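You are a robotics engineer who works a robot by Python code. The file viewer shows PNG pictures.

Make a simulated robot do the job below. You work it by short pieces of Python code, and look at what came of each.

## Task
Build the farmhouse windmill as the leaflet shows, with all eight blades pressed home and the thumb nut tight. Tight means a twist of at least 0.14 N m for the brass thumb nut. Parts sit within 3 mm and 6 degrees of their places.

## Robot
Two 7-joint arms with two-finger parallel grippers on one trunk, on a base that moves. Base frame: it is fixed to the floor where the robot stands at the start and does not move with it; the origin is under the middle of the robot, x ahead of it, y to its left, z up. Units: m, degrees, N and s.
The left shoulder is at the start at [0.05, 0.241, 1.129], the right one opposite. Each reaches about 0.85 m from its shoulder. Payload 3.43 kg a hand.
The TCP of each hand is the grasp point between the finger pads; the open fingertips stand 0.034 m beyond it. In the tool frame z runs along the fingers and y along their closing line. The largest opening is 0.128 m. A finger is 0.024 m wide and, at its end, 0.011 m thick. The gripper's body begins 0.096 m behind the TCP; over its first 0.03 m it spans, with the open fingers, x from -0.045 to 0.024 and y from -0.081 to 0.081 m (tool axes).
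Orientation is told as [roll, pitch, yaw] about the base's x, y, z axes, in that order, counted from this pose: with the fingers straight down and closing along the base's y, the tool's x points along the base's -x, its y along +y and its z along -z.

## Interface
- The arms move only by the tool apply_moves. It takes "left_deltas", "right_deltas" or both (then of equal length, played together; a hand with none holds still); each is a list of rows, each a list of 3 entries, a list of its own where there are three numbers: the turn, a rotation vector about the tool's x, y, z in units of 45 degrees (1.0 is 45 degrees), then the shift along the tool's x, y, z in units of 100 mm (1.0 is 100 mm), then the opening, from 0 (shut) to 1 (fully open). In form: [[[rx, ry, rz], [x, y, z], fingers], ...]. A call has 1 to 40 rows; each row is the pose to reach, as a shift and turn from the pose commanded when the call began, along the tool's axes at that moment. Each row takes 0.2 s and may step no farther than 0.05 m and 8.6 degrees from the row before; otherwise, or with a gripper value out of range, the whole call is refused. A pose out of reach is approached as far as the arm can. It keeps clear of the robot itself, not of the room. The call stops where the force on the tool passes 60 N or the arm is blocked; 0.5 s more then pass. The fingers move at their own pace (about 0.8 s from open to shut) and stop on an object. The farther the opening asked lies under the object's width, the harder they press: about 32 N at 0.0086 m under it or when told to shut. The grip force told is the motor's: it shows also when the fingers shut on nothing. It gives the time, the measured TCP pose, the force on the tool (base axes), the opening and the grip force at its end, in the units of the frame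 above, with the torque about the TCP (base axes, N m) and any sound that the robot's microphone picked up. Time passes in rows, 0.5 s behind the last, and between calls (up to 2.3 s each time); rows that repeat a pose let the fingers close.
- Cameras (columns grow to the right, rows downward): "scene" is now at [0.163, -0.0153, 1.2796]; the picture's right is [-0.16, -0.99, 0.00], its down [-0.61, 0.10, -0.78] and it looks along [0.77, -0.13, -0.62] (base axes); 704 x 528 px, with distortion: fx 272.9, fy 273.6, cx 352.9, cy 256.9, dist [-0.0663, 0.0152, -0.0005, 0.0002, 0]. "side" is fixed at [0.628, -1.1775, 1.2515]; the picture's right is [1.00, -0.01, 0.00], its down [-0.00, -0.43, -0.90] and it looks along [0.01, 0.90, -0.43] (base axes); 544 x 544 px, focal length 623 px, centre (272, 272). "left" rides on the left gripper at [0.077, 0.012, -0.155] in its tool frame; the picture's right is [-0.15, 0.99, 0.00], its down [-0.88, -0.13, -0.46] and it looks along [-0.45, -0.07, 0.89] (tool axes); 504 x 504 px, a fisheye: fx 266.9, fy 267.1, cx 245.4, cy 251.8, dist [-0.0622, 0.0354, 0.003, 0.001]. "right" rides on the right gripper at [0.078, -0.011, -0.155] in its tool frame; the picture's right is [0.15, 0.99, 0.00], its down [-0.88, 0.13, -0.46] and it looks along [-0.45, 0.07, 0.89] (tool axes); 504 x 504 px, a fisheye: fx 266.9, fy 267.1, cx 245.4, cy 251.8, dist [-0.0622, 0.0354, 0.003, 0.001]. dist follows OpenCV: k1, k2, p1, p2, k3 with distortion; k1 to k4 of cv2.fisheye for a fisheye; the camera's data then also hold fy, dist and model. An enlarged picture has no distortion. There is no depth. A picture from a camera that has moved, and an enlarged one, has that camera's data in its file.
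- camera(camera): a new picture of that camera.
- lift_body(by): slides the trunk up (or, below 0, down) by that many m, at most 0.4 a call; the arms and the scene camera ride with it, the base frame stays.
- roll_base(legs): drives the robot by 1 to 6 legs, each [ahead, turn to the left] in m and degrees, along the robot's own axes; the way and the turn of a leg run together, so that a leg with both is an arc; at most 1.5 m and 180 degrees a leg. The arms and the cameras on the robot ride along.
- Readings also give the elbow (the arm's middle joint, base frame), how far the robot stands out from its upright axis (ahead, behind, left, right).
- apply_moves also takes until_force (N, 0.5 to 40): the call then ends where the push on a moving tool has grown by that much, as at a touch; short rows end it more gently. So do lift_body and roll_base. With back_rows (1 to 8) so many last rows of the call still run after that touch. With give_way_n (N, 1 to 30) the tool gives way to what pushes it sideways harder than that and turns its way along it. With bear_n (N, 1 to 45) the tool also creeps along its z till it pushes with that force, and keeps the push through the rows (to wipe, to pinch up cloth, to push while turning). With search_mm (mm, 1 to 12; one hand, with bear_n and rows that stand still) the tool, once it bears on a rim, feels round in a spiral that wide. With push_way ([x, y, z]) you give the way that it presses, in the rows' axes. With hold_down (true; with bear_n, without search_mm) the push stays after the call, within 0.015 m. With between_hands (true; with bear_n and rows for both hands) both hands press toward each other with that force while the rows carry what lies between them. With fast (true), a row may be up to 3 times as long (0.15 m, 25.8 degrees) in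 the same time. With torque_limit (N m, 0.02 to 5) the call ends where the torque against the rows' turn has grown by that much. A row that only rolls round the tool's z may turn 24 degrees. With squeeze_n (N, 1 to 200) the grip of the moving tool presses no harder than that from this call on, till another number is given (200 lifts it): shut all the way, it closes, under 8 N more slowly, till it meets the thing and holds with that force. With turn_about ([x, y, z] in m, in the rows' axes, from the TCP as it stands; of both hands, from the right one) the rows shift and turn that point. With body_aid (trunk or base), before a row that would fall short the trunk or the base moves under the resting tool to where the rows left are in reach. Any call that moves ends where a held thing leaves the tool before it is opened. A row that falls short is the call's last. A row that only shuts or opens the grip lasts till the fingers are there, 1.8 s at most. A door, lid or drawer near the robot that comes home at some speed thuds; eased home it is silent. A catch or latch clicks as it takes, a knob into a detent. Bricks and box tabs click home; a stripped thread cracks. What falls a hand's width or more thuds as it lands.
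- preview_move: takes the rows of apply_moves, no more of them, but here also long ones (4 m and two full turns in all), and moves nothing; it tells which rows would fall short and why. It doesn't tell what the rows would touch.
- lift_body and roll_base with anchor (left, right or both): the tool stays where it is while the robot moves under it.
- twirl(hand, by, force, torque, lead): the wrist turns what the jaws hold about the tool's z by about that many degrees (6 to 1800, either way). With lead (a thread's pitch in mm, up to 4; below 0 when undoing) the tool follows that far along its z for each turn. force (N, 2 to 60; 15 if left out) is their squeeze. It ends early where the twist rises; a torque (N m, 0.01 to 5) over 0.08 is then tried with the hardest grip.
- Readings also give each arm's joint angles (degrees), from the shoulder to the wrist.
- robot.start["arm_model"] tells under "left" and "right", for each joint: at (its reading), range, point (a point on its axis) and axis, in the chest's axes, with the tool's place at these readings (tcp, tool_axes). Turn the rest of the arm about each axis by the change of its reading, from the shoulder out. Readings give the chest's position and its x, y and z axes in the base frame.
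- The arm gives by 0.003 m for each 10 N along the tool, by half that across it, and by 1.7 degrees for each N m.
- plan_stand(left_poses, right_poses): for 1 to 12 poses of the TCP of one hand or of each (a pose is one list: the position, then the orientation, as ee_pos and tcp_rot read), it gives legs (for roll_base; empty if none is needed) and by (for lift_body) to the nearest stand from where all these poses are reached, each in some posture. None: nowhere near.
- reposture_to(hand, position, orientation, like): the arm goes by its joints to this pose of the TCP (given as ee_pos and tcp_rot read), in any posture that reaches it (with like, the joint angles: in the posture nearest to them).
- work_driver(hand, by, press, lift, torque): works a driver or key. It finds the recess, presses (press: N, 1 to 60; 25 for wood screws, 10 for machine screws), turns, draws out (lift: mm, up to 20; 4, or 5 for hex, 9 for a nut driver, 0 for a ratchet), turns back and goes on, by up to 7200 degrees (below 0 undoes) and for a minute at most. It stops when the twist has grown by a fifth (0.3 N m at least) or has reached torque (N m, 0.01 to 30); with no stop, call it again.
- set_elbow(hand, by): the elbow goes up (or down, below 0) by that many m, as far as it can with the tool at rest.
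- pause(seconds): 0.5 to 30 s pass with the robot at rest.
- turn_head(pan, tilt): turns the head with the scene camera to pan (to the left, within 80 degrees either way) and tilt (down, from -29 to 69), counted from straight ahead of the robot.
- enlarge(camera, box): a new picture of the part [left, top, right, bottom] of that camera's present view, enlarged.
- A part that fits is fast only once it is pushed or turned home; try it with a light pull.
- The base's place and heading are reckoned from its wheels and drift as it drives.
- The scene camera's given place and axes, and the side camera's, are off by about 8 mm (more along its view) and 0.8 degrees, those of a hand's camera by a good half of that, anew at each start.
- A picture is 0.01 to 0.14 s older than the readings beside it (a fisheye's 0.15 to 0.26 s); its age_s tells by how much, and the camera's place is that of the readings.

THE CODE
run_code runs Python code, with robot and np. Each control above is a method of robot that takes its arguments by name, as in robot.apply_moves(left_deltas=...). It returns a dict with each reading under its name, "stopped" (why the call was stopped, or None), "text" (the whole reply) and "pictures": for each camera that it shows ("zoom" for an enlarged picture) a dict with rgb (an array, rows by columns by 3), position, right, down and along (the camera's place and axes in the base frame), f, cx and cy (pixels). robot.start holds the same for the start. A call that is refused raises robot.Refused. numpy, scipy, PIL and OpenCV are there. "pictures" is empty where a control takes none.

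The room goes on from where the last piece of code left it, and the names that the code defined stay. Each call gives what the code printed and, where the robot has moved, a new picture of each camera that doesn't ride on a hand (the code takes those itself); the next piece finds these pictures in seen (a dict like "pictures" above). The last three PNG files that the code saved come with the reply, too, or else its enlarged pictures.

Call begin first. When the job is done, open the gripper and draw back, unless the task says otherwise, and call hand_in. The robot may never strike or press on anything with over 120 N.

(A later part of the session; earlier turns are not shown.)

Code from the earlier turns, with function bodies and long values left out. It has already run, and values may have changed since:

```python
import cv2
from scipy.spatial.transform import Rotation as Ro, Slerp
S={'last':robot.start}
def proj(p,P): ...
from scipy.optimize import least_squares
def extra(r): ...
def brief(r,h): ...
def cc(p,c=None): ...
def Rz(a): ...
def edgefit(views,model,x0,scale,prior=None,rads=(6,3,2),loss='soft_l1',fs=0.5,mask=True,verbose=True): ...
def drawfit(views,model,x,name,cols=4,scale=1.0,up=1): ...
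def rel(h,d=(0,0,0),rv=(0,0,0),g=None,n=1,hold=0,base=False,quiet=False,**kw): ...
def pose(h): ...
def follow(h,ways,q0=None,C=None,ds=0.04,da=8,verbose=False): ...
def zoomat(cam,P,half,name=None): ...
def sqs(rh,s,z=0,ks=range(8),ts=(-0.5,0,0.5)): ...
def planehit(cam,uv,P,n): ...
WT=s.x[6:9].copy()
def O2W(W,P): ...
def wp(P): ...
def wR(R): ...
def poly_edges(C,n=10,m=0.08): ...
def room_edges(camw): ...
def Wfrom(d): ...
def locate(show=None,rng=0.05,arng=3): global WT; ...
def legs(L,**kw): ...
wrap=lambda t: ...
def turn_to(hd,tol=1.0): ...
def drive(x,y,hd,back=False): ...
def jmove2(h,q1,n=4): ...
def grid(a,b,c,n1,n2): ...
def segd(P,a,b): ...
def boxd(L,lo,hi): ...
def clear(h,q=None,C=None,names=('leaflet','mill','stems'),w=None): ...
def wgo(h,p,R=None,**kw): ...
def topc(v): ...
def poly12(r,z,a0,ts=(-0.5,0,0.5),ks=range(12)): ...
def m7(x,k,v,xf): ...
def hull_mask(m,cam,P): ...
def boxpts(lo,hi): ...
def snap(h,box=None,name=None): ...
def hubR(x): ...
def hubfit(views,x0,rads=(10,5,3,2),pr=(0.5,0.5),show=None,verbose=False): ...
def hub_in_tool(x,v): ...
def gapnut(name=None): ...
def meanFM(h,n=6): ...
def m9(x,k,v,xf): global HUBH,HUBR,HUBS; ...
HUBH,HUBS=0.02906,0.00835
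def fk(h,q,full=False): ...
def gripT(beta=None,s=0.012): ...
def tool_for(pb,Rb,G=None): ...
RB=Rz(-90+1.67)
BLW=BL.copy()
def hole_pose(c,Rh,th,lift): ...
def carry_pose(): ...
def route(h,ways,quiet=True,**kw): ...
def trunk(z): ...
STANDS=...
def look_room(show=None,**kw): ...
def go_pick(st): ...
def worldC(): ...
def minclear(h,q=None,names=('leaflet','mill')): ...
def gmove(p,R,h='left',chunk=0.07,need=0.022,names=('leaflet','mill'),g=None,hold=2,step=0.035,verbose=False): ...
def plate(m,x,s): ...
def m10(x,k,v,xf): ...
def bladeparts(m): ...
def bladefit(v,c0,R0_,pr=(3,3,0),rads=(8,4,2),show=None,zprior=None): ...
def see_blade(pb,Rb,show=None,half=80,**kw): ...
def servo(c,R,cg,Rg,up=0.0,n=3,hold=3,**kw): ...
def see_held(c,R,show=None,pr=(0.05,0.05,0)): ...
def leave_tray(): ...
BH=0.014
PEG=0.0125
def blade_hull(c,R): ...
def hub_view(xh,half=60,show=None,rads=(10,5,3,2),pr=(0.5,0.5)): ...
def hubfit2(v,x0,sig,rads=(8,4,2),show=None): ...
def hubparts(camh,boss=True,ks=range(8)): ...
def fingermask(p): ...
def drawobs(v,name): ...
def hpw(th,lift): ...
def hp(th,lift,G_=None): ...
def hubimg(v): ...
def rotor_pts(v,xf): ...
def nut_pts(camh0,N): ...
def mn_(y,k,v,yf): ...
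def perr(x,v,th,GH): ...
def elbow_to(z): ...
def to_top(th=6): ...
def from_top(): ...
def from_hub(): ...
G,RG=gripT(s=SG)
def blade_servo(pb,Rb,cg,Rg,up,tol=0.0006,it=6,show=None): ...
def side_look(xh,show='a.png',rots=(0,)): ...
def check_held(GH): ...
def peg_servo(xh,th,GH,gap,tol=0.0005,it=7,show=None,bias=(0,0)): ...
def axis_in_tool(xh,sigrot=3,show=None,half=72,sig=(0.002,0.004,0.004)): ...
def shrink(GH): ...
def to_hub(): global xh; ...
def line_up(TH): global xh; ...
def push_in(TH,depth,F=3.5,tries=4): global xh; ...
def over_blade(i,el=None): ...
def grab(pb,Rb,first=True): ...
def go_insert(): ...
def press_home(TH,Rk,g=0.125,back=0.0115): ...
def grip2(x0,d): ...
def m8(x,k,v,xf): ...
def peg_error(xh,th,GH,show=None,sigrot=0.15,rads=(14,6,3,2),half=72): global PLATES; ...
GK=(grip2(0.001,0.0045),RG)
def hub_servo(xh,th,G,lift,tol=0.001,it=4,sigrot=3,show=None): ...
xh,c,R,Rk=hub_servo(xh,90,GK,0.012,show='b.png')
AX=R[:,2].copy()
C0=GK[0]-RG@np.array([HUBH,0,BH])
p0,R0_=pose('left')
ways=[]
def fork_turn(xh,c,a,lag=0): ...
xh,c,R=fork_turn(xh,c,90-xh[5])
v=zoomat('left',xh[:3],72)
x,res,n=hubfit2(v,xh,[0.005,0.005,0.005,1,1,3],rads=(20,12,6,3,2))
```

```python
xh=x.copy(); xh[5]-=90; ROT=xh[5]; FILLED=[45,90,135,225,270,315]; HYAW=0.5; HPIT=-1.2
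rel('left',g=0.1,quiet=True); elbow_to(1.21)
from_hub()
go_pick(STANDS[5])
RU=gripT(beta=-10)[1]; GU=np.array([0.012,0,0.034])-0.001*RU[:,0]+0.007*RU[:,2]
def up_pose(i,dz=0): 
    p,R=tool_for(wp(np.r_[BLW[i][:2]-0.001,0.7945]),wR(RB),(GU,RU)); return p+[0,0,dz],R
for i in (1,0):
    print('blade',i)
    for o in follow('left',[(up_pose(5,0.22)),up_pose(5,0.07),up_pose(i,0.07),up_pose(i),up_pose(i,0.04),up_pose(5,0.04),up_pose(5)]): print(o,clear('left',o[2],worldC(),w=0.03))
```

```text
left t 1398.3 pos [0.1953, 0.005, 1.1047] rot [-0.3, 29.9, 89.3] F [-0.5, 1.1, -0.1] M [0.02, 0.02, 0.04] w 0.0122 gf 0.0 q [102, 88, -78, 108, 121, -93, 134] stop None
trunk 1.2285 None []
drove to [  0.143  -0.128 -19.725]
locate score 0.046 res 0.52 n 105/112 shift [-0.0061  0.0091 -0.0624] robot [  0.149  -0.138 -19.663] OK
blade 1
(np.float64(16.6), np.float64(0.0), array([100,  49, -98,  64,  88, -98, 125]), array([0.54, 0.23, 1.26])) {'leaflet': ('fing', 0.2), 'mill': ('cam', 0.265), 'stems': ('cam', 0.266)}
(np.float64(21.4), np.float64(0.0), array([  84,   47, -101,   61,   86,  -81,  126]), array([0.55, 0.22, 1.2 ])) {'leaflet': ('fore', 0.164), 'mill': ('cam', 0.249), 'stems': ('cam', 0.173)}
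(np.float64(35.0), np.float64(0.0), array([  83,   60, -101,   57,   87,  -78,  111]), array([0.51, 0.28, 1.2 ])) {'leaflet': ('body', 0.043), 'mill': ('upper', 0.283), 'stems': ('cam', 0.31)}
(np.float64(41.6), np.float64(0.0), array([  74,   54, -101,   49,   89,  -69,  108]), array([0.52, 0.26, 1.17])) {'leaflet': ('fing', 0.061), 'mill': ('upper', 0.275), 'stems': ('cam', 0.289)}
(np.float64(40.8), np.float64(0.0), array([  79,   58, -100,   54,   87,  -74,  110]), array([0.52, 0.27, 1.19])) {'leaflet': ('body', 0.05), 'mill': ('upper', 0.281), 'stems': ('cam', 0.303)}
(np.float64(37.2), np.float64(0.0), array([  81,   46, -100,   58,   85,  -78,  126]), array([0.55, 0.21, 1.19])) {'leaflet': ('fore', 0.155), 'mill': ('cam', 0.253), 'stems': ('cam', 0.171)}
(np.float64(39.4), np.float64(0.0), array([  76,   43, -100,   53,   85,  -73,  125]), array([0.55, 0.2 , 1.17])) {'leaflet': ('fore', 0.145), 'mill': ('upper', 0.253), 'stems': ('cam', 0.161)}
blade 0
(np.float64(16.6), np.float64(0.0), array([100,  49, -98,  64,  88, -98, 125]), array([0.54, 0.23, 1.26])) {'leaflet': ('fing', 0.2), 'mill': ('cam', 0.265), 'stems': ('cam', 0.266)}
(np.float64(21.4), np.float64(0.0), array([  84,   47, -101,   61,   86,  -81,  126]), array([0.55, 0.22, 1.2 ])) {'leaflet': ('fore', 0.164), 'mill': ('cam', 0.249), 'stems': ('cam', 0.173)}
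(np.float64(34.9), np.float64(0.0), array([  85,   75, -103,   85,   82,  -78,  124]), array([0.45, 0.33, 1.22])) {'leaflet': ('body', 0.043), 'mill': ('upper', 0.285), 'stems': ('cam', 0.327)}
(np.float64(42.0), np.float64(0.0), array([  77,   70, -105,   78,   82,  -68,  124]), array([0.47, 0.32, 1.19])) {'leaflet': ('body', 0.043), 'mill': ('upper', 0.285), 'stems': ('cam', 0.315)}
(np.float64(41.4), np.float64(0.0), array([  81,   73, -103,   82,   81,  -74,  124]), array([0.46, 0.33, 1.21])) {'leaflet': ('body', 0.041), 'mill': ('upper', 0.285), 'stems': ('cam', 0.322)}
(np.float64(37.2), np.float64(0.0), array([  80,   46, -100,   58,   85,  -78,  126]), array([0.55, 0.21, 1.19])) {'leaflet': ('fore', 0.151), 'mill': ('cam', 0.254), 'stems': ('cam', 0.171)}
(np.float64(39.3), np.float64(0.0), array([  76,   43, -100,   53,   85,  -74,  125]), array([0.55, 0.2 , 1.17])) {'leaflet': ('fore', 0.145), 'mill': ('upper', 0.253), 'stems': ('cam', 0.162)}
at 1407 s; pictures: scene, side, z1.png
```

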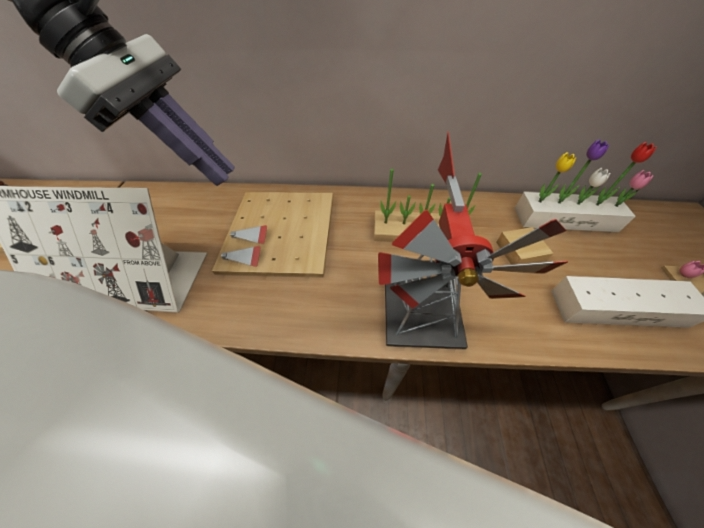

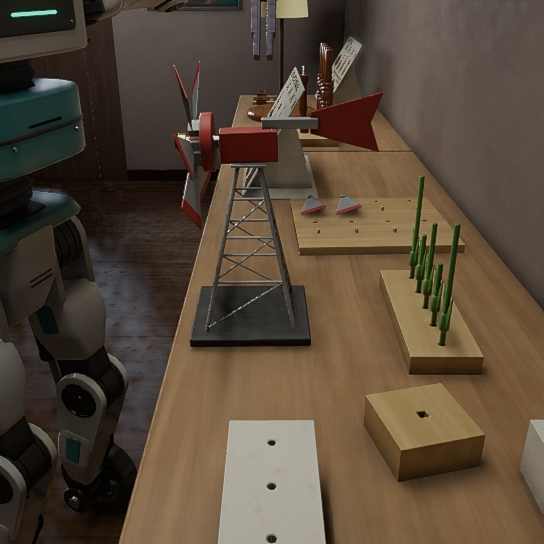

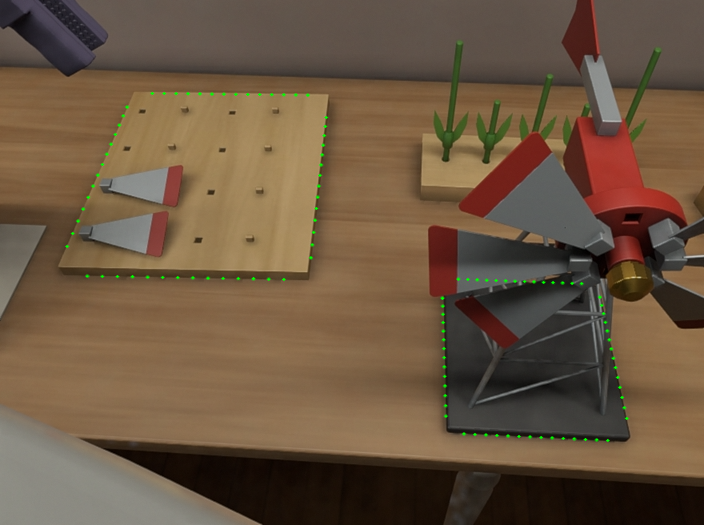

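```python
gmove(*up_pose(5,0.20),g=0.2); gmove(*up_pose(5,0.03))
v=snap('left',name='a.png')
h5=wp(np.r_[BLW[5][:2]-0.001,0.7785])
v2=zoomat('left',h5,42,'b.png')
v3=zoomat('left',h5+[0,-0.02,0],140,'c.png')
```

```text
at [0.8019 0.1258 1.0217] q [94, 49, -93, 64, 84, -96, 125] clear (0.201, 'leaflet', 'fing')
at [0.8024 0.1296 0.8526] q [76, 45, -95, 56, 82, -78, 124] clear (0.148, 'leaflet', 'fore')
at 1415 s; pictures: scene, side, a.png, b.png, c.png
```

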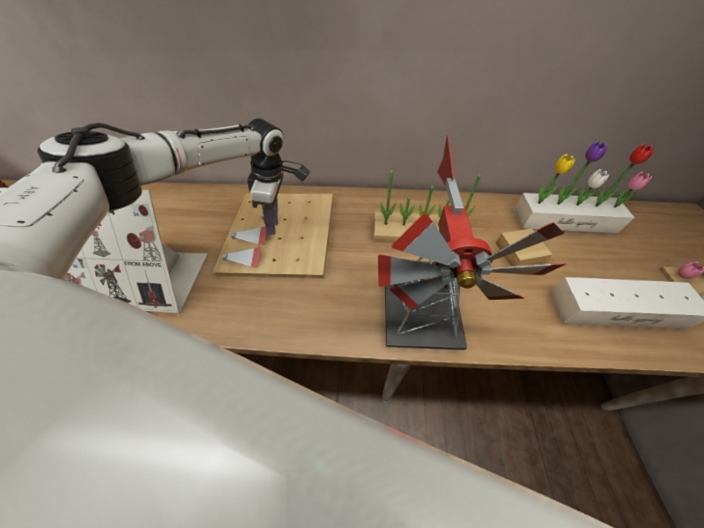

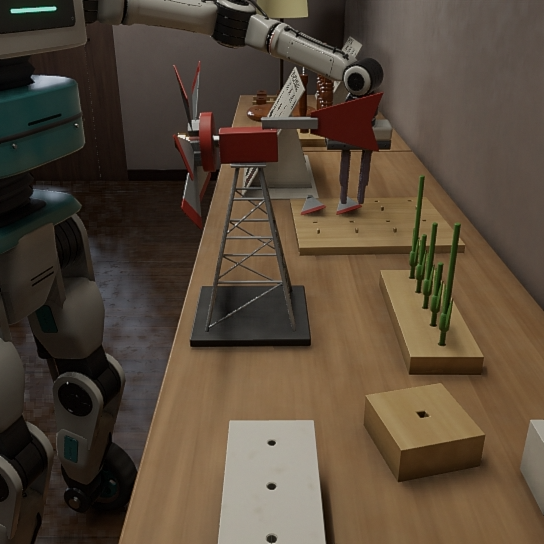

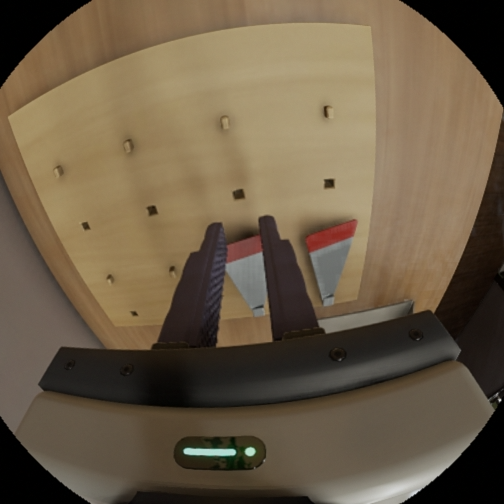

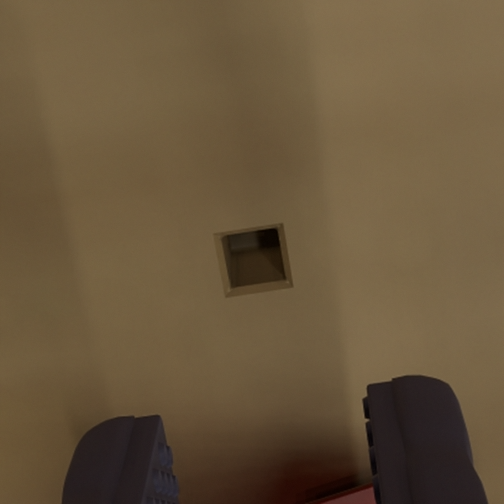

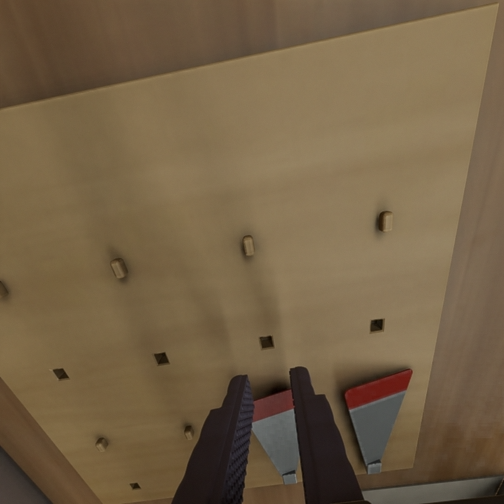

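```python
SP=0.0811
def logimg(v):
    q=dict(v); q['rgb']=40*np.log(v['rgb'].astype(float)+6); return q
def holes_fit(c0,R0_,ks,show=None,fixz=False,rads=(40,20,8,4,2)):
    """mouth of hole 5 in the base frame, from holes ks (-1,0,1)"""
    vs=[zoomat('left',c0+R0_[:,1]*SP*k,42) for k in ks]
    def mm(x,k,v,xf):
        R=R0_@Rz(x[3]); P,T=sqs(0,HUBS,z=-0.0012,ks=[0],ts=(-0.7,-0.35,0,0.35,0.7)); P=P+[0,SP*ks[k],0]
        return cc(v),P@R.T+x[:3],T@R.T,{'chan':[0.5,0.5,0],'sig':0.8,'minG':1.5}
    # start from the dark blobs
    Q=[]
    for k,v in zip(ks,vs):
        g=cv2.GaussianBlur(v['rgb'][...,0].astype(np.float32),(0,0),14)/cv2.GaussianBlur(v['rgb'][...,0].astype(np.float32),(0,0),45)
        u0=proj(cc(v),c0+R0_[:,1]*SP*k)[0]; yy,xx=np.mgrid[:g.shape[0],:g.shape[1]]; g[np.hypot(xx-u0[0],yy-u0[1])>80]=9
        j=np.unravel_index(np.argmin(g),g.shape); Q.append(np.ravel(planehit(cc(v),np.array([[j[1],j[0]]],float),c0,R0_[:,2]))-R0_[:,1]*SP*k)
    x0=np.r_[np.mean(Q,0),0]
    x=edgefit([logimg(v) for v in vs],mm,x0,[1e-3]*3+[1],rads=(14,8,4,2),prior=lambda x:np.array([(x[2]-x0[2])*(3e4 if fixz else 50)]),verbose=False)
    if show: drawfit(vs,mm,x,show,len(vs),scale=0.7)
    v=vs[0]; print('holes',ks,np.round(x,4),'res %.2f n %d'%(np.median(np.abs(S['fit'].fun)),len(S['fit'].fun)-1))
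    return x[:3],R0_@Rz(x[3]),v['tR'].T@(x[:3]-v['tp']),v['tR'].T@R0_@Rz(x[3])
Rb=wR(RB); h5=wp(np.r_[BLW[5][:2]-0.001,0.7805])
hA,RA,cA,RtA=holes_fit(h5,Rb,(-1,1),show='a.png')
hB,RB_,cB,RtB=holes_fit(hA,RA,(0,),show='b.png',fixz=True)
HOFF=RA.T@(hB-hA); print('direct - neighbours',np.round(HOFF*1000,2))
```

```text
holes (-1, 1) [ 0.8028  0.123   0.7768 -0.2554] res 0.53 n 36
holes (0,) [0.8035 0.1231 0.7768 0.2942] res 0.65 n 20
direct - neighbours [-0.05  0.68  0.  ]
at 1415 s; pictures: a.png, b.png
```

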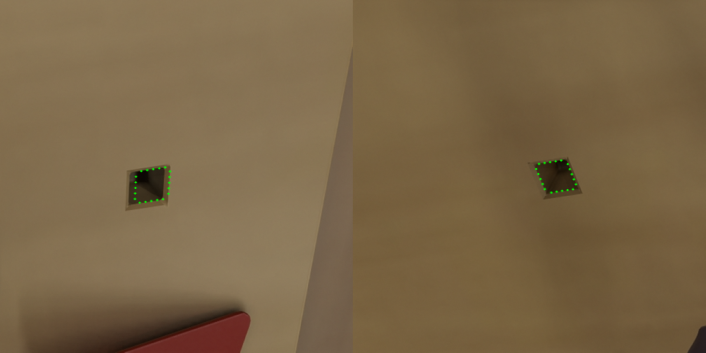

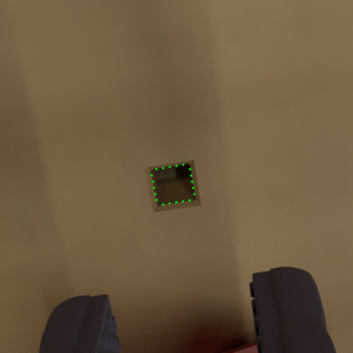

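```python
def holes_fit(c0,R0_,ks,show=None,fixz=False):
    vs=[zoomat('left',c0+R0_[:,1]*SP*k,42) for k in ks]
    def mm(x,k,v,xf):
        R=R0_@Rz(x[3]); P,T=sqs(0,0.0085,z=-0.001,ks=[0],ts=(-0.7,-0.35,0,0.35,0.7)); P=P+[0,SP*ks[k],0]
        return cc(v),P@R.T+x[:3],T@R.T,{'chan':[0.5,0.5,0],'sig':0.8,'minG':1.2,'sign':1}
    U=[]
    for k,v in zip(ks,vs):
        im=v['rgb'][...,:2].mean(2).astype(np.uint8); g=cv2.GaussianBlur(im.astype(np.float32),(0,0),1.5)/cv2.medianBlur(im,151).astype(np.float32)
        u0=proj(cc(v),c0+R0_[:,1]*SP*k)[0]; n,lab,st,ce=cv2.connectedComponentsWithStats(cv2.morphologyEx((g<0.72).astype(np.uint8),cv2.MORPH_OPEN,np.ones((5,5),np.uint8)))
        j=min([j for j in range(1,n) if 500<st[j,4]<7000],key=lambda j:np.hypot(*(ce[j]-u0))); U.append(ce[j])
    def f0(x):
        R=R0_@Rz(x[3]); return np.r_[np.concatenate([proj(cc(v),x[:3]+R@[0,SP*k,-0.001])[0]-u for k,v,u in zip(ks,vs,U)]),(x[2]-c0[2])*(3e5 if fixz else 50),x[3]*0.01]
    x0=least_squares(f0,np.r_[c0,0],x_scale=[1e-3]*3+[1]).x
    x=edgefit([logimg(v) for v in vs],mm,x0,[1e-3]*3+[1],rads=(4,3),prior=lambda x:np.array([(x[2]-x0[2])*(3e5 if fixz else 50)]),verbose=False)
    if show: drawfit(vs,mm,x,show,len(vs))
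    v=vs[0]; print('holes',ks,np.round(x,4),'blob',np.round((x0-x)*[1e3,1e3,1e3,1],2),'res %.2f n %d'%(np.median(np.abs(S['fit'].fun)),len(S['fit'].fun)-1))
    return x[:3],R0_@Rz(x[3]),v['tR'].T@(x[:3]-v['tp']),v['tR'].T@R0_@Rz(x[3])
hA,RA,cA,RtA=holes_fit(h5,Rb,(-1,1),show='a.png')
hB,RB_,cB,RtB=holes_fit(hA,RA,(0,),show='b.png',fixz=True)
HOFF=RA.T@(hB-hA); print('direct - neighbours',np.round(HOFF*1000,2))
```

```text
holes (-1, 1) [ 0.8036  0.124   0.7747 -0.2633] blob [-0.3  -0.12  0.34  0.07] res 0.35 n 40
holes (0,) [0.8036 0.1239 0.7747 0.3389] blob [-0.33 -0.09 -0.   -0.34] res 0.32 n 20
direct - neighbours [ 0.02 -0.02  0.  ]
at 1415 s; pictures: a.png, b.png
```

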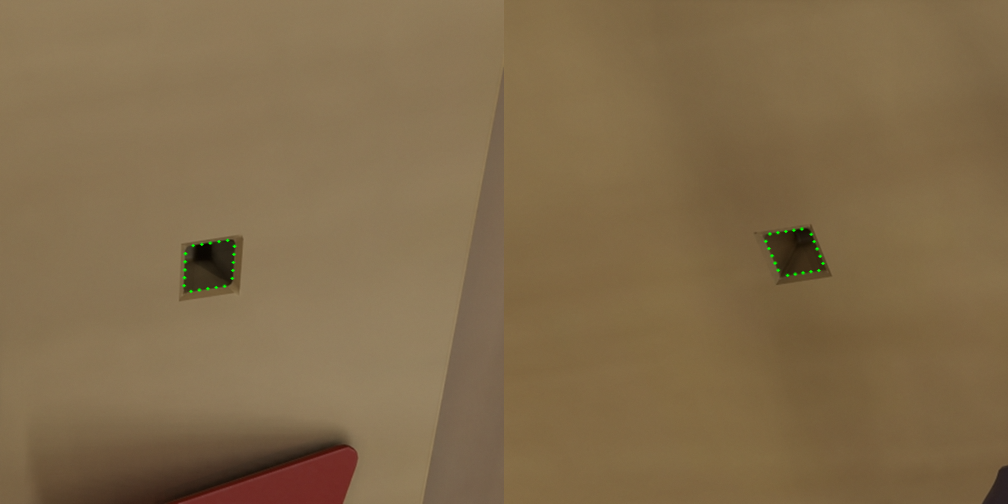

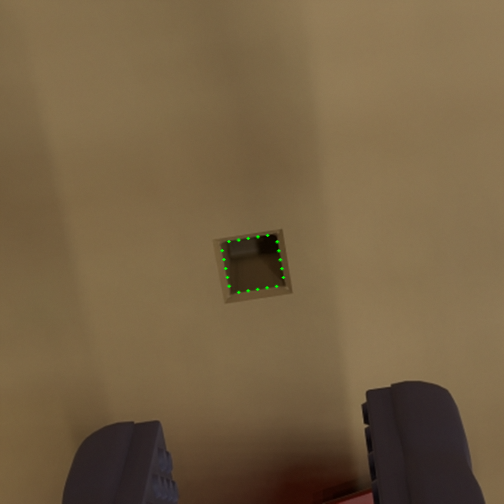

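```python
gmove(*up_pose(5,0.06),hold=0); gmove(*up_pose(1,0.06),hold=0); gmove(*up_pose(1,0.035))
pb=wp(np.r_[BLW[1][:2]-0.001,0.7945]); GUV=GU-0.0006*RU[:,2]
def blade_servo(pb,Rb,cg,Rg,up,tol=0.0006,it=6,show=None,half=80):
    for i in range(it):
        v=zoomat('left',pb+Rb[:,0]*0.042,half)
        c,R,d,res,n=bladefit(v,v['tR'].T@(pb-v['tp']),v['tR'].T@Rb,show=show,rads=(8,4,2) if i else (24,16,8,4,2)); pb=v['tp']+v['tR']@c
        e=c+R[:,2]*up-cg; ea=np.degrees(np.linalg.norm(Ro.from_matrix(R@Rg.T).as_rotvec()))
        print(' err',np.round(R.T@e*1000,2),'ang %.2f res %.2f n %d'%(ea,res,n))
        if n<50: raise RuntimeError('poor blade fit')
        if np.linalg.norm(e)<tol and ea<0.8 and res<0.25 or i==it-1: break
        k=0.5 if np.linalg.norm(e)<0.002 else 0.95
        r=servo(c-(1-k)*e,R,cg,Rg,up=up,n=max(2,int(np.linalg.norm(e)/0.003)),hold=3,quiet=True)
        if S['last']['stopped']: raise RuntimeError(S['last']['stopped'])
    print('F',S['last']['left_force'],minclear('left'))
    return c,R,pb
c,R,pb=blade_servo(pb,Rb,GUV,RU,0.013,tol=0.0012,it=4,show='a.png')
v=snap('left',name='b.png'); v=zoomat('side',O2W(WT,pb)[0],45,'c.png')
```

```text
at [0.8014 0.1278 0.884 ] q [80, 46, -96, 60, 82, -81, 127] clear (0.159, 'leaflet', 'fore')
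at [0.7944 0.2666 0.8812] q [79, 58, -96, 54, 85, -77, 109] clear (0.046, 'leaflet', 'body')
at [0.7931 0.2634 0.8557] q [76, 57, -96, 53, 84, -74, 110] clear (0.054, 'leaflet', 'body')
 err [  2.41  -0.69 -19.91] ang 1.50 res 0.17 n 90
 err [ 0.7  -0.62 -0.96] ang 0.95 res 0.19 n 90
 err [ 0.51 -0.92 -0.43] ang 0.73 res 0.19 n 90
F [0.5, -0.3, 0.4] (0.057, 'leaflet', 'body')
at 1421 s; pictures: scene, side, a.png, b.png, c.png
```

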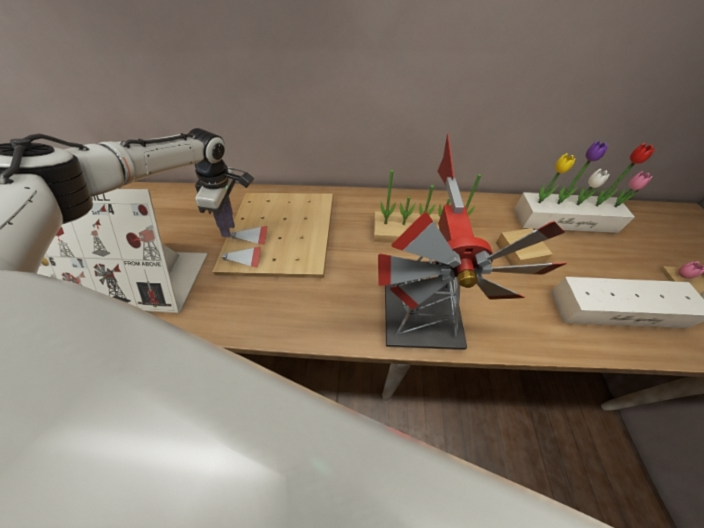

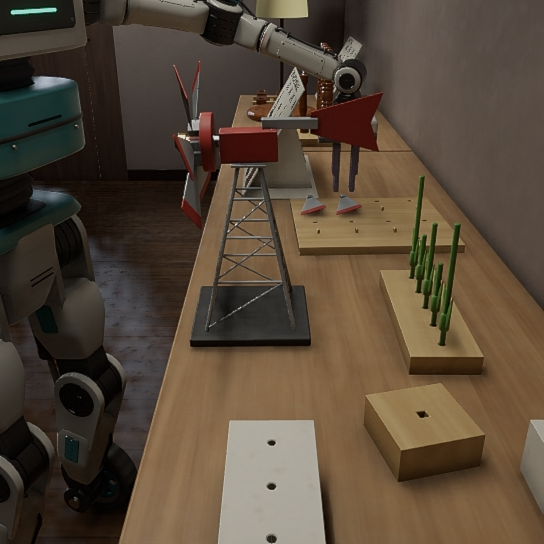

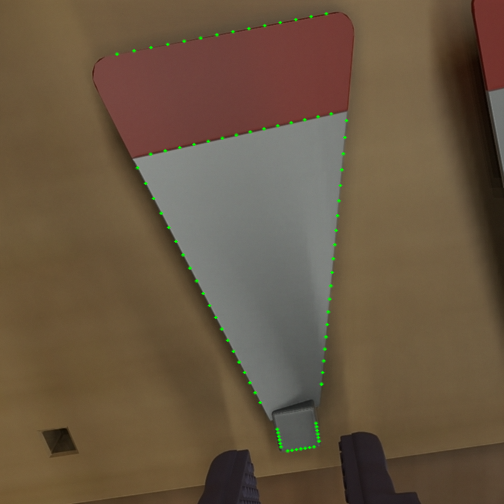

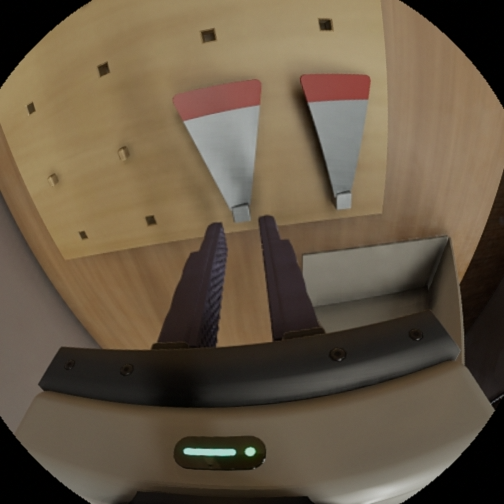

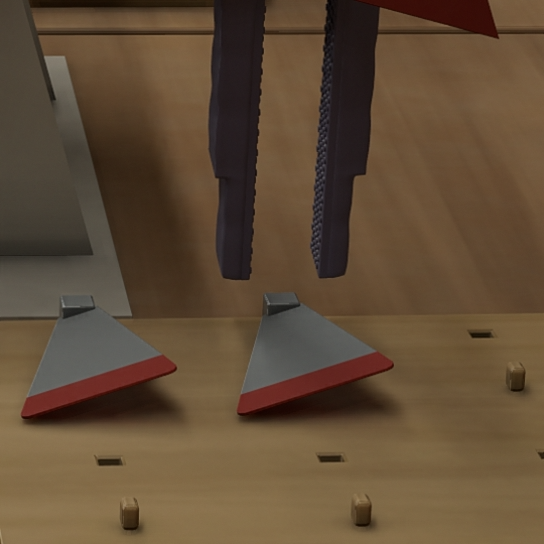

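```python
c,R,pb=blade_servo(pb,Rb,GUV,RU,0.0,tol=0.0009,it=8,show='a.png',half=88)
r=rel('left',g=0,hold=4)
v=zoomat('left',pb+Rb[:,0]*0.042,88); cU,RUh,d,res,n=bladefit(v,c,R,show='b.png'); print(np.round(RU.T@(cU-GUV)*1000,2),np.round(d,2),res,n)
pbs=v['tp']+v['tR']@cU; Rbs=v['tR']@RUh
for dz in (0.0,-0.003):
    h2,R2,c2,Rt2=holes_fit(pbs+Rbs@[0,0,-BH+dz],Rbs,(1,),show='c.png',fixz=True); print(dz,'hole 2 in blade frame',np.round(RUh.T@(c2-cU)*1000+[0,SP*1000,0],2))
v0=zoomat('left',pbs+Rbs@[0.042,-SP,0],88); c0_,R0b,d,res,n=bladefit(v0,cU+RUh@[0,-SP,0],RUh,rads=(16,8,4,2)); print('blade 0',np.round(RUh.T@(c0_-cU)*1000,2),res,n)
```

```text
err [  0.51  -0.84 -13.55] ang 0.50 res 0.19 n 90
 err [ 0.93 -0.31 -1.52] ang 0.45 res 0.20 n 90
 err [ 0.32  0.77 -1.37] ang 0.32 res 0.23 n 90
 err [-0.15  0.75 -1.46] ang 0.53 res 0.21 n 90
 err [-0.33 -0.14 -0.53] ang 0.81 res 0.22 n 90
 err [ 0.27 -1.24  0.25] ang 0.63 res 0.22 n 90
 err [ 0.06 -0.52  0.06] ang 0.44 res 0.21 n 90
F [0.0, -0.3, -0.3] (0.06, 'leaflet', 'fing')
left t 1429.1 pos [0.7928, 0.2609, 0.8223] rot [-1.3, -10.6, 93.6] F [-0.6, -0.9, -0.7] M [0.02, -0.01, -0.02] w 0.0117 gf 31.7 q [72, 56, -96, 51, 84, -70, 111] stop None
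[-0.03 -0.02  0.35] [-0.03 -0.07 -0.34] 0.07964550248058869 76
holes (1,) [0.7928 0.2554 0.7806 0.1563] blob [-0.18  0.25  0.   -0.16] res 0.69 n 20
0.0 hole 2 in blade frame [  1.47  76.83 -13.89]
holes (1,) [0.7944 0.2571 0.7776 0.2489] blob [-0.18  0.38  0.   -0.25] res 0.30 n 20
-0.003 hole 2 in blade frame [ -0.14  78.36 -16.94]
blade 0 [  0.9  -79.86   1.86] 0.08708912566583879 90
at 1429 s; pictures: scene, side, a.png, b.png, c.png
```

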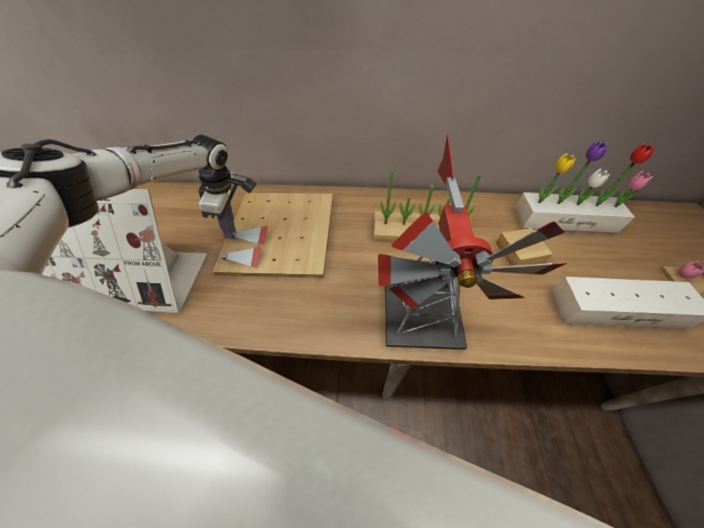

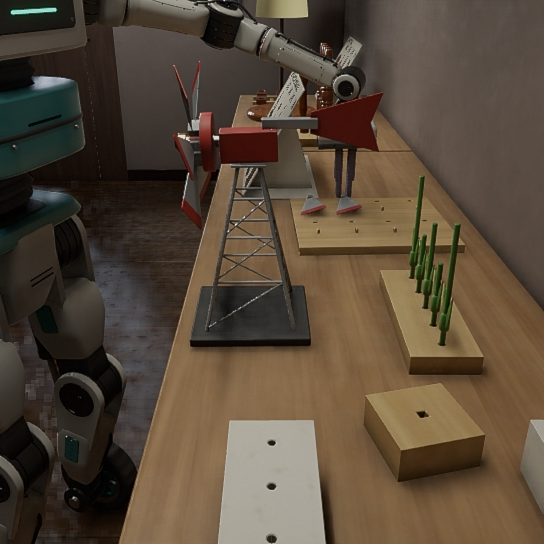

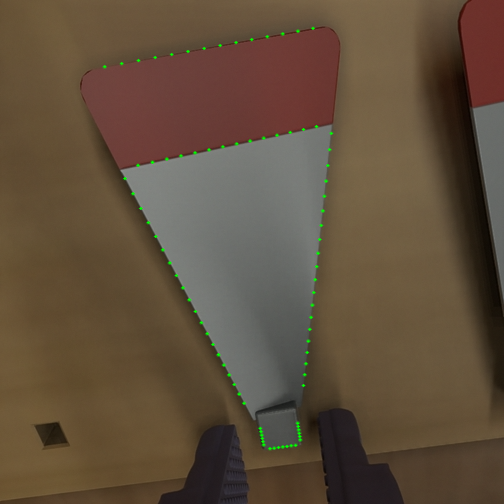

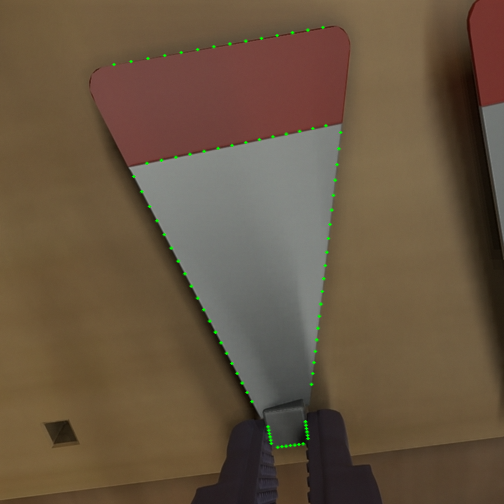

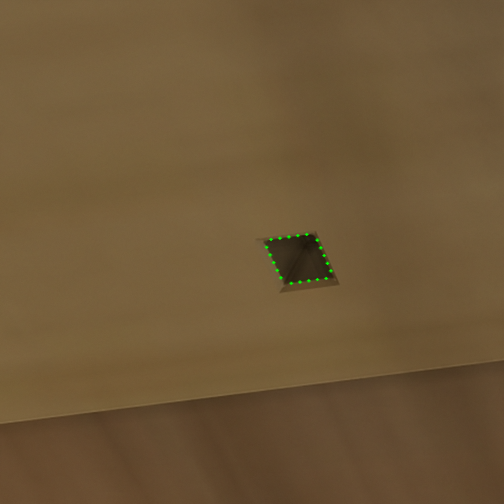

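```python
SP=0.080
def relocate_over(cU,RUh):
    global h5,R5
    p,Rt=pose('left')
    r=rel('left',RUh[:,2]*0.012,n=8,hold=1,until_force=8,quiet=True)
    if r['stopped'] or extra(r): brief(r,'left'); raise RuntimeError('lift')
    r=rel('left',RUh[:,2]*0.03,n=5,hold=1,quiet=True)
    h5=hA+[0,0,0.003]; R5=RA
    tgt=h5+[0,0,0.0167+0.042]-Rt@cU
    gmove(tgt,Rt,hold=1); gmove(tgt-[0,0,0.018],Rt)
def hole_err(cU,RUh,show=None):
    global h5,R5
    h5,R5n,ct,Rt=holes_fit(h5,R5,(-1,1),show=show); R5=R5n
    tip=cU+RUh@[0,0,-BH-PEG]; e=Rt.T@(tip-ct); ang=np.degrees(Ro.from_matrix(Rt.T@RUh).as_rotvec())
    print('  tip - hole',np.round(e*1000,2),'ang',np.round(ang,2)); return e,ang,Rt,tip
def hole_servo(cU,RUh,gap,tol=0.0005,it=8):
    for i in range(it):
        e,ang,Rt,tip=hole_err(cU,RUh,show='a.png'); d=np.array([0,0,gap])-e
        if np.hypot(d[0],d[1])<tol and abs(d[2])<0.0013 and abs(ang[2])<0.7 or i==it-1: break
        r=rel('left',Rt@(d*np.where(np.abs(d)<0.0015,0.55,0.92)),-Rt[:,2]*ang[2]*(abs(ang[2])>0.5),n=max(2,int(np.linalg.norm(d)/0.004)),hold=3,quiet=True,turn_about=[float(t) for t in tip])
        if r['stopped'] or extra(r): brief(r,'left'); raise RuntimeError('servo')
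    return e,Rt
relocate_over(cU,RUh)
e,Rt5=hole_servo(cU,RUh,0.008,tol=0.001,it=4)
e,Rt5=hole_servo(cU,RUh,0.003)
v=zoomat('side',O2W(WT,h5)[0]+[0,0,0.01],45,'c.png'); v=snap('left',name='b.png')
```

```text
at [0.8025 0.1287 0.8666] q [78, 46, -97, 59, 81, -78, 127] clear (0.153, 'leaflet', 'fore')
at [0.8025 0.128  0.8451] q [76, 44, -97, 57, 81, -76, 126] clear (0.149, 'leaflet', 'fore')
holes (-1, 1) [0.8023 0.1233 0.7773 0.0614] blob [-0.32 -0.02  0.23  0.11] res 0.10 n 40
  tip - hole [-0.63  1.35 12.48] ang [ 0.95  0.62 -0.81]
holes (-1, 1) [0.8007 0.1241 0.7759 0.0495] blob [-0.33  0.01  0.18  0.13] res 0.08 n 40
  tip - hole [-1.31  1.49  8.9 ] ang [ 0.83  0.69 -0.21]
holes (-1, 1) [ 0.8026  0.1234  0.7769 -0.0898] blob [-0.35  0.02  0.12  0.1 ] res 0.09 n 40
  tip - hole [0.02 0.37 8.7 ] ang [ 0.84  0.66 -0.25]
holes (-1, 1) [0.8027 0.1234 0.7768 0.024 ] blob [-0.35 -0.01  0.15  0.1 ] res 0.08 n 40
  tip - hole [0.02 0.33 8.79] ang [ 0.84  0.66 -0.27]
holes (-1, 1) [ 0.8016  0.1239  0.7781 -0.0309] blob [-0.34 -0.06  0.17  0.07] res 0.07 n 40
  tip - hole [-0.6  -0.07  2.89] ang [ 0.88  0.67 -0.24]
holes (-1, 1) [0.8022 0.123  0.7778 0.0149] blob [-0.34 -0.06  0.14  0.07] res 0.07 n 40
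  tip - hole [0.29 0.16 3.16] ang [ 0.85  0.76 -0.2 ]
at 1439 s; pictures: scene, side, a.png, c.png, b.png
```

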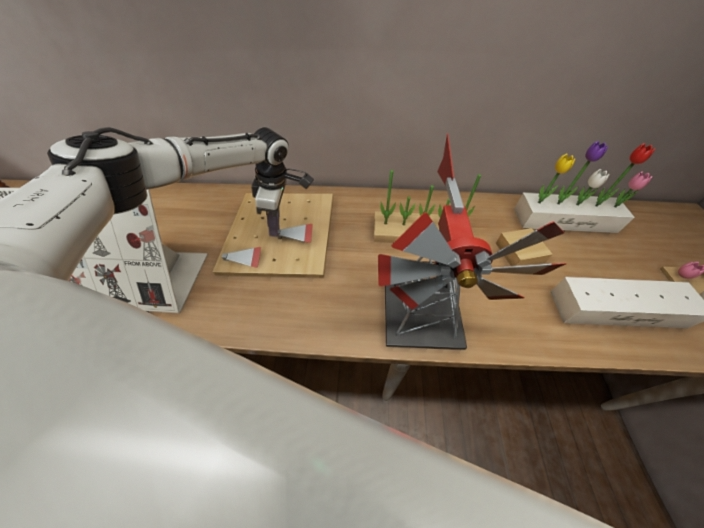

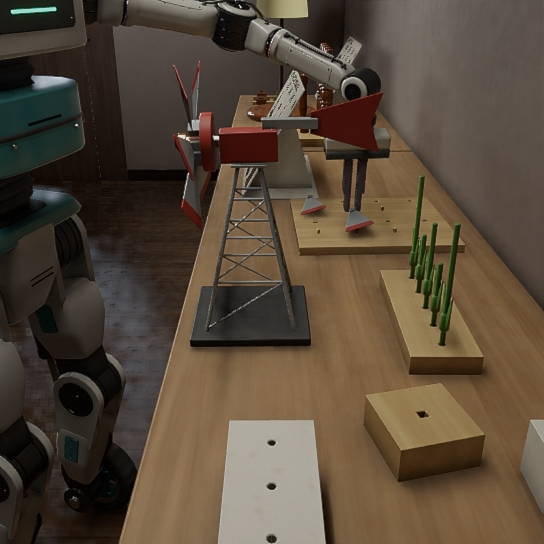

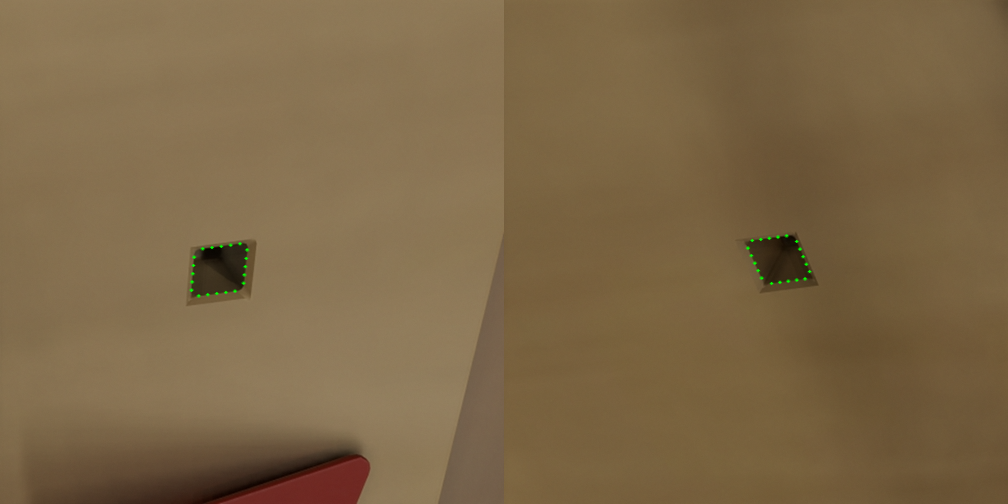

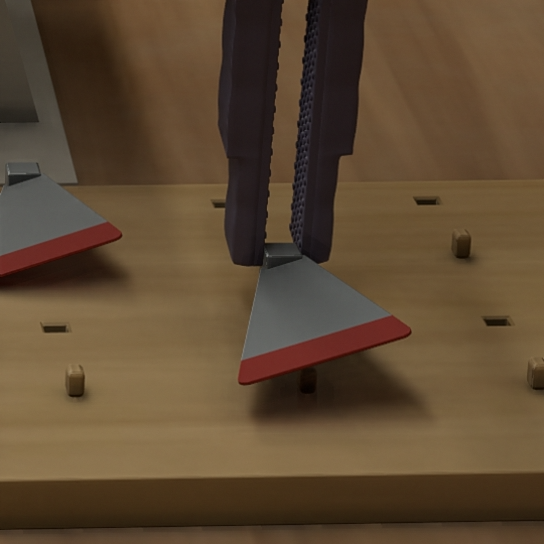

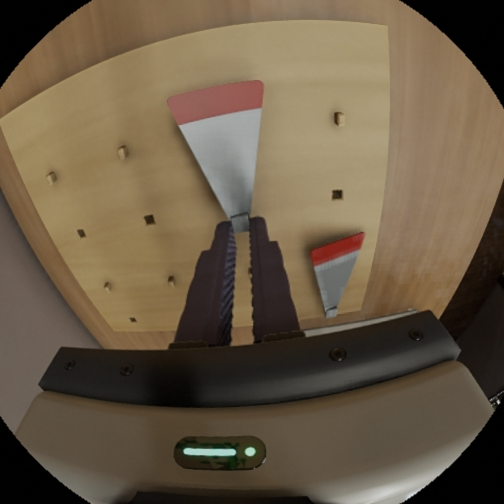

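```python
def hole_push(cU,RUh,e,Rt5,tries=4):
    for k in range(tries):
        togo=e[2]+0.0098
        if togo<0.001: break
        if k and np.hypot(*e[:2])>0.0003: rel('left',Rt5@[-0.6*e[0],-0.6*e[1],0],quiet=True)
        r=rel('left',-Rt5[:,2]*togo,n=max(3,int(togo/0.0005)),hold=2,until_force=3.5,quiet=True); print('pushed %.1f'%(togo*1e3),bool(r['stopped']),r['left_force'])
        e,ang,Rt5,tip=hole_err(cU,RUh)
    return e,Rt5
e,Rt5=hole_push(cU,RUh,e,Rt5)
v=zoomat('side',O2W(WT,h5)[0]+[0,0,0.01],45,'c.png')
```

```text
pushed 13.0 True [0.4, 0.6, -0.4]
holes (-1, 1) [0.8019 0.1239 0.7784 0.0869] blob [-0.37 -0.02  0.16  0.09] res 0.09 n 40
  tip - hole [0.11 1.53 1.65] ang [ 0.86  0.67 -0.3 ]
pushed 11.5 True [-2.3, -0.4, -1.1]
holes (-1, 1) [0.8028 0.1237 0.7772 0.0188] blob [-0.35 -0.02  0.15  0.09] res 0.10 n 40
  tip - hole [ 0.08  0.74 -0.53] ang [ 0.34  0.6  -0.32]
pushed 9.3 True [-0.1, -1.6, -1.3]
holes (-1, 1) [ 0.8024  0.1235  0.7779 -0.11  ] blob [-0.32 -0.09  0.18  0.06] res 0.08 n 40
  tip - hole [ 0.06  0.14 -0.06] ang [0.99 0.46 0.05]
pushed 9.7 True [-1.0, -0.9, 0.5]
holes (-1, 1) [0.803  0.1234 0.7782 0.0858] blob [-0.34 -0.03  0.13  0.08] res 0.08 n 40
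  tip - hole [-0.56  0.7   0.81] ang [1.14 0.74 0.01]
at 1449 s; pictures: scene, side, c.png
```

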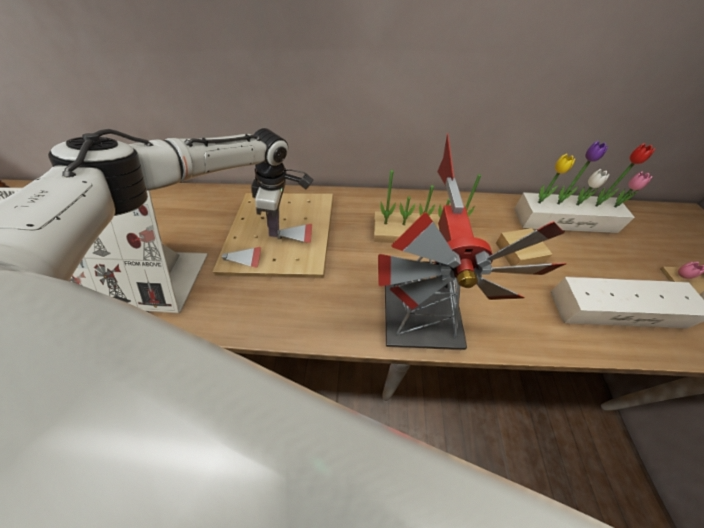

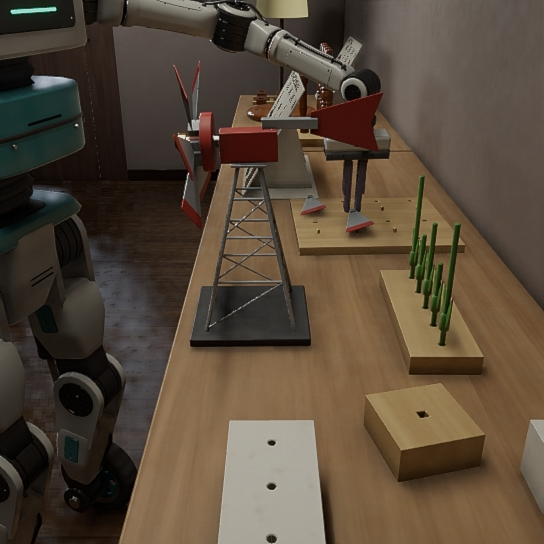

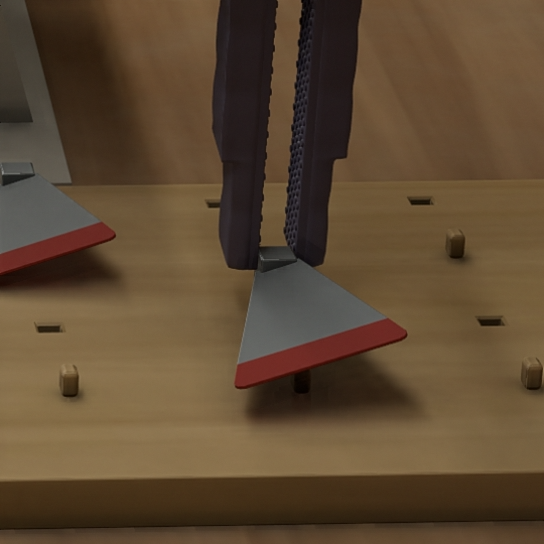

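```python
def hole_steps(cU,RUh,e,Rt5,aim=(0.0004,-0.0002),n=10):
    for k in range(n):
        togo=e[2]+0.0098
        if togo<0.0012: break
        lat=(np.array(aim)-e[:2])*0.6 if e[2]>-0.003 else np.zeros(2)
        r=rel('left',Rt5@np.r_[lat,-min(togo,0.0015 if e[2]>-0.003 else 0.003)],n=4,hold=4,quiet=True,**({} if e[2]>-0.003 else dict(until_force=6)))
        F=R5.T@np.array(r['left_force']); e,ang,Rt5,tip=hole_err(cU,RUh); print('   F (out,tang,up)',np.round(F,1),r['stopped'])
        if F[2]>5 or r['stopped']: break
    return e,Rt5
e,Rt5=hole_steps(cU,RUh,e,Rt5)
v=zoomat('side',O2W(WT,h5)[0]+[0,0,0.01],45,'c.png')
```

```text
holes (-1, 1) [ 0.8017  0.1221  0.7775 -0.0447] blob [-0.34 -0.06  0.17  0.07] res 0.08 n 40
  tip - hole [0.57 0.93 0.6 ] ang [1.07 0.53 0.09]
   F (out,tang,up) [-0.2  0.4  1.2] None
holes (-1, 1) [ 0.8024  0.1239  0.7784 -0.0731] blob [-0.32 -0.1   0.2   0.05] res 0.10 n 40
  tip - hole [ 0.46  0.05 -1.53] ang [1.13 0.59 0.03]
   F (out,tang,up) [1.1 0.2 0.3] None
holes (-1, 1) [0.8024 0.1235 0.7793 0.0094] blob [-0.33 -0.11  0.21  0.05] res 0.07 n 40
  tip - hole [ 0.06  0.04 -2.71] ang [1.14 0.68 0.05]
   F (out,tang,up) [ 0.3 -0.2 -0.3] None
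holes (-1, 1) [0.8016 0.1235 0.7781 0.1263] blob [-0.33 -0.11  0.18  0.05] res 0.10 n 40
  tip - hole [ 0.09  0.08 -2.89] ang [1.08 0.65 0.09]
   F (out,tang,up) [-0.3 -0.3  0. ] None
holes (-1, 1) [ 0.8024  0.1229  0.7778 -0.0529] blob [-0.3  -0.14  0.22  0.03] res 0.08 n 40
  tip - hole [ 0.08  0.14 -5.06] ang [1.02 0.62 0.11]
   F (out,tang,up) [-0.7  0.3  0.5] None
holes (-1, 1) [ 0.8028  0.1247  0.778  -0.0466] blob [-0.29 -0.15  0.23  0.03] res 0.14 n 40
  tip - hole [ 0.38  0.22 -7.75] ang [1.02 0.63 0.1 ]
   F (out,tang,up) [ 0.3 -0.2 -0.5] None
holes (-1, 1) [ 0.8029  0.1237  0.7774 -0.0079] blob [-0.3  -0.17  0.26  0.03] res 0.07 n 40
  tip - hole [ 0.14  0.5  -8.79] ang [1.03 0.68 0.08]
   F (out,tang,up) [ 0.5 -1.1  0. ] None
at 1462 s; pictures: scene, side, c.png
```

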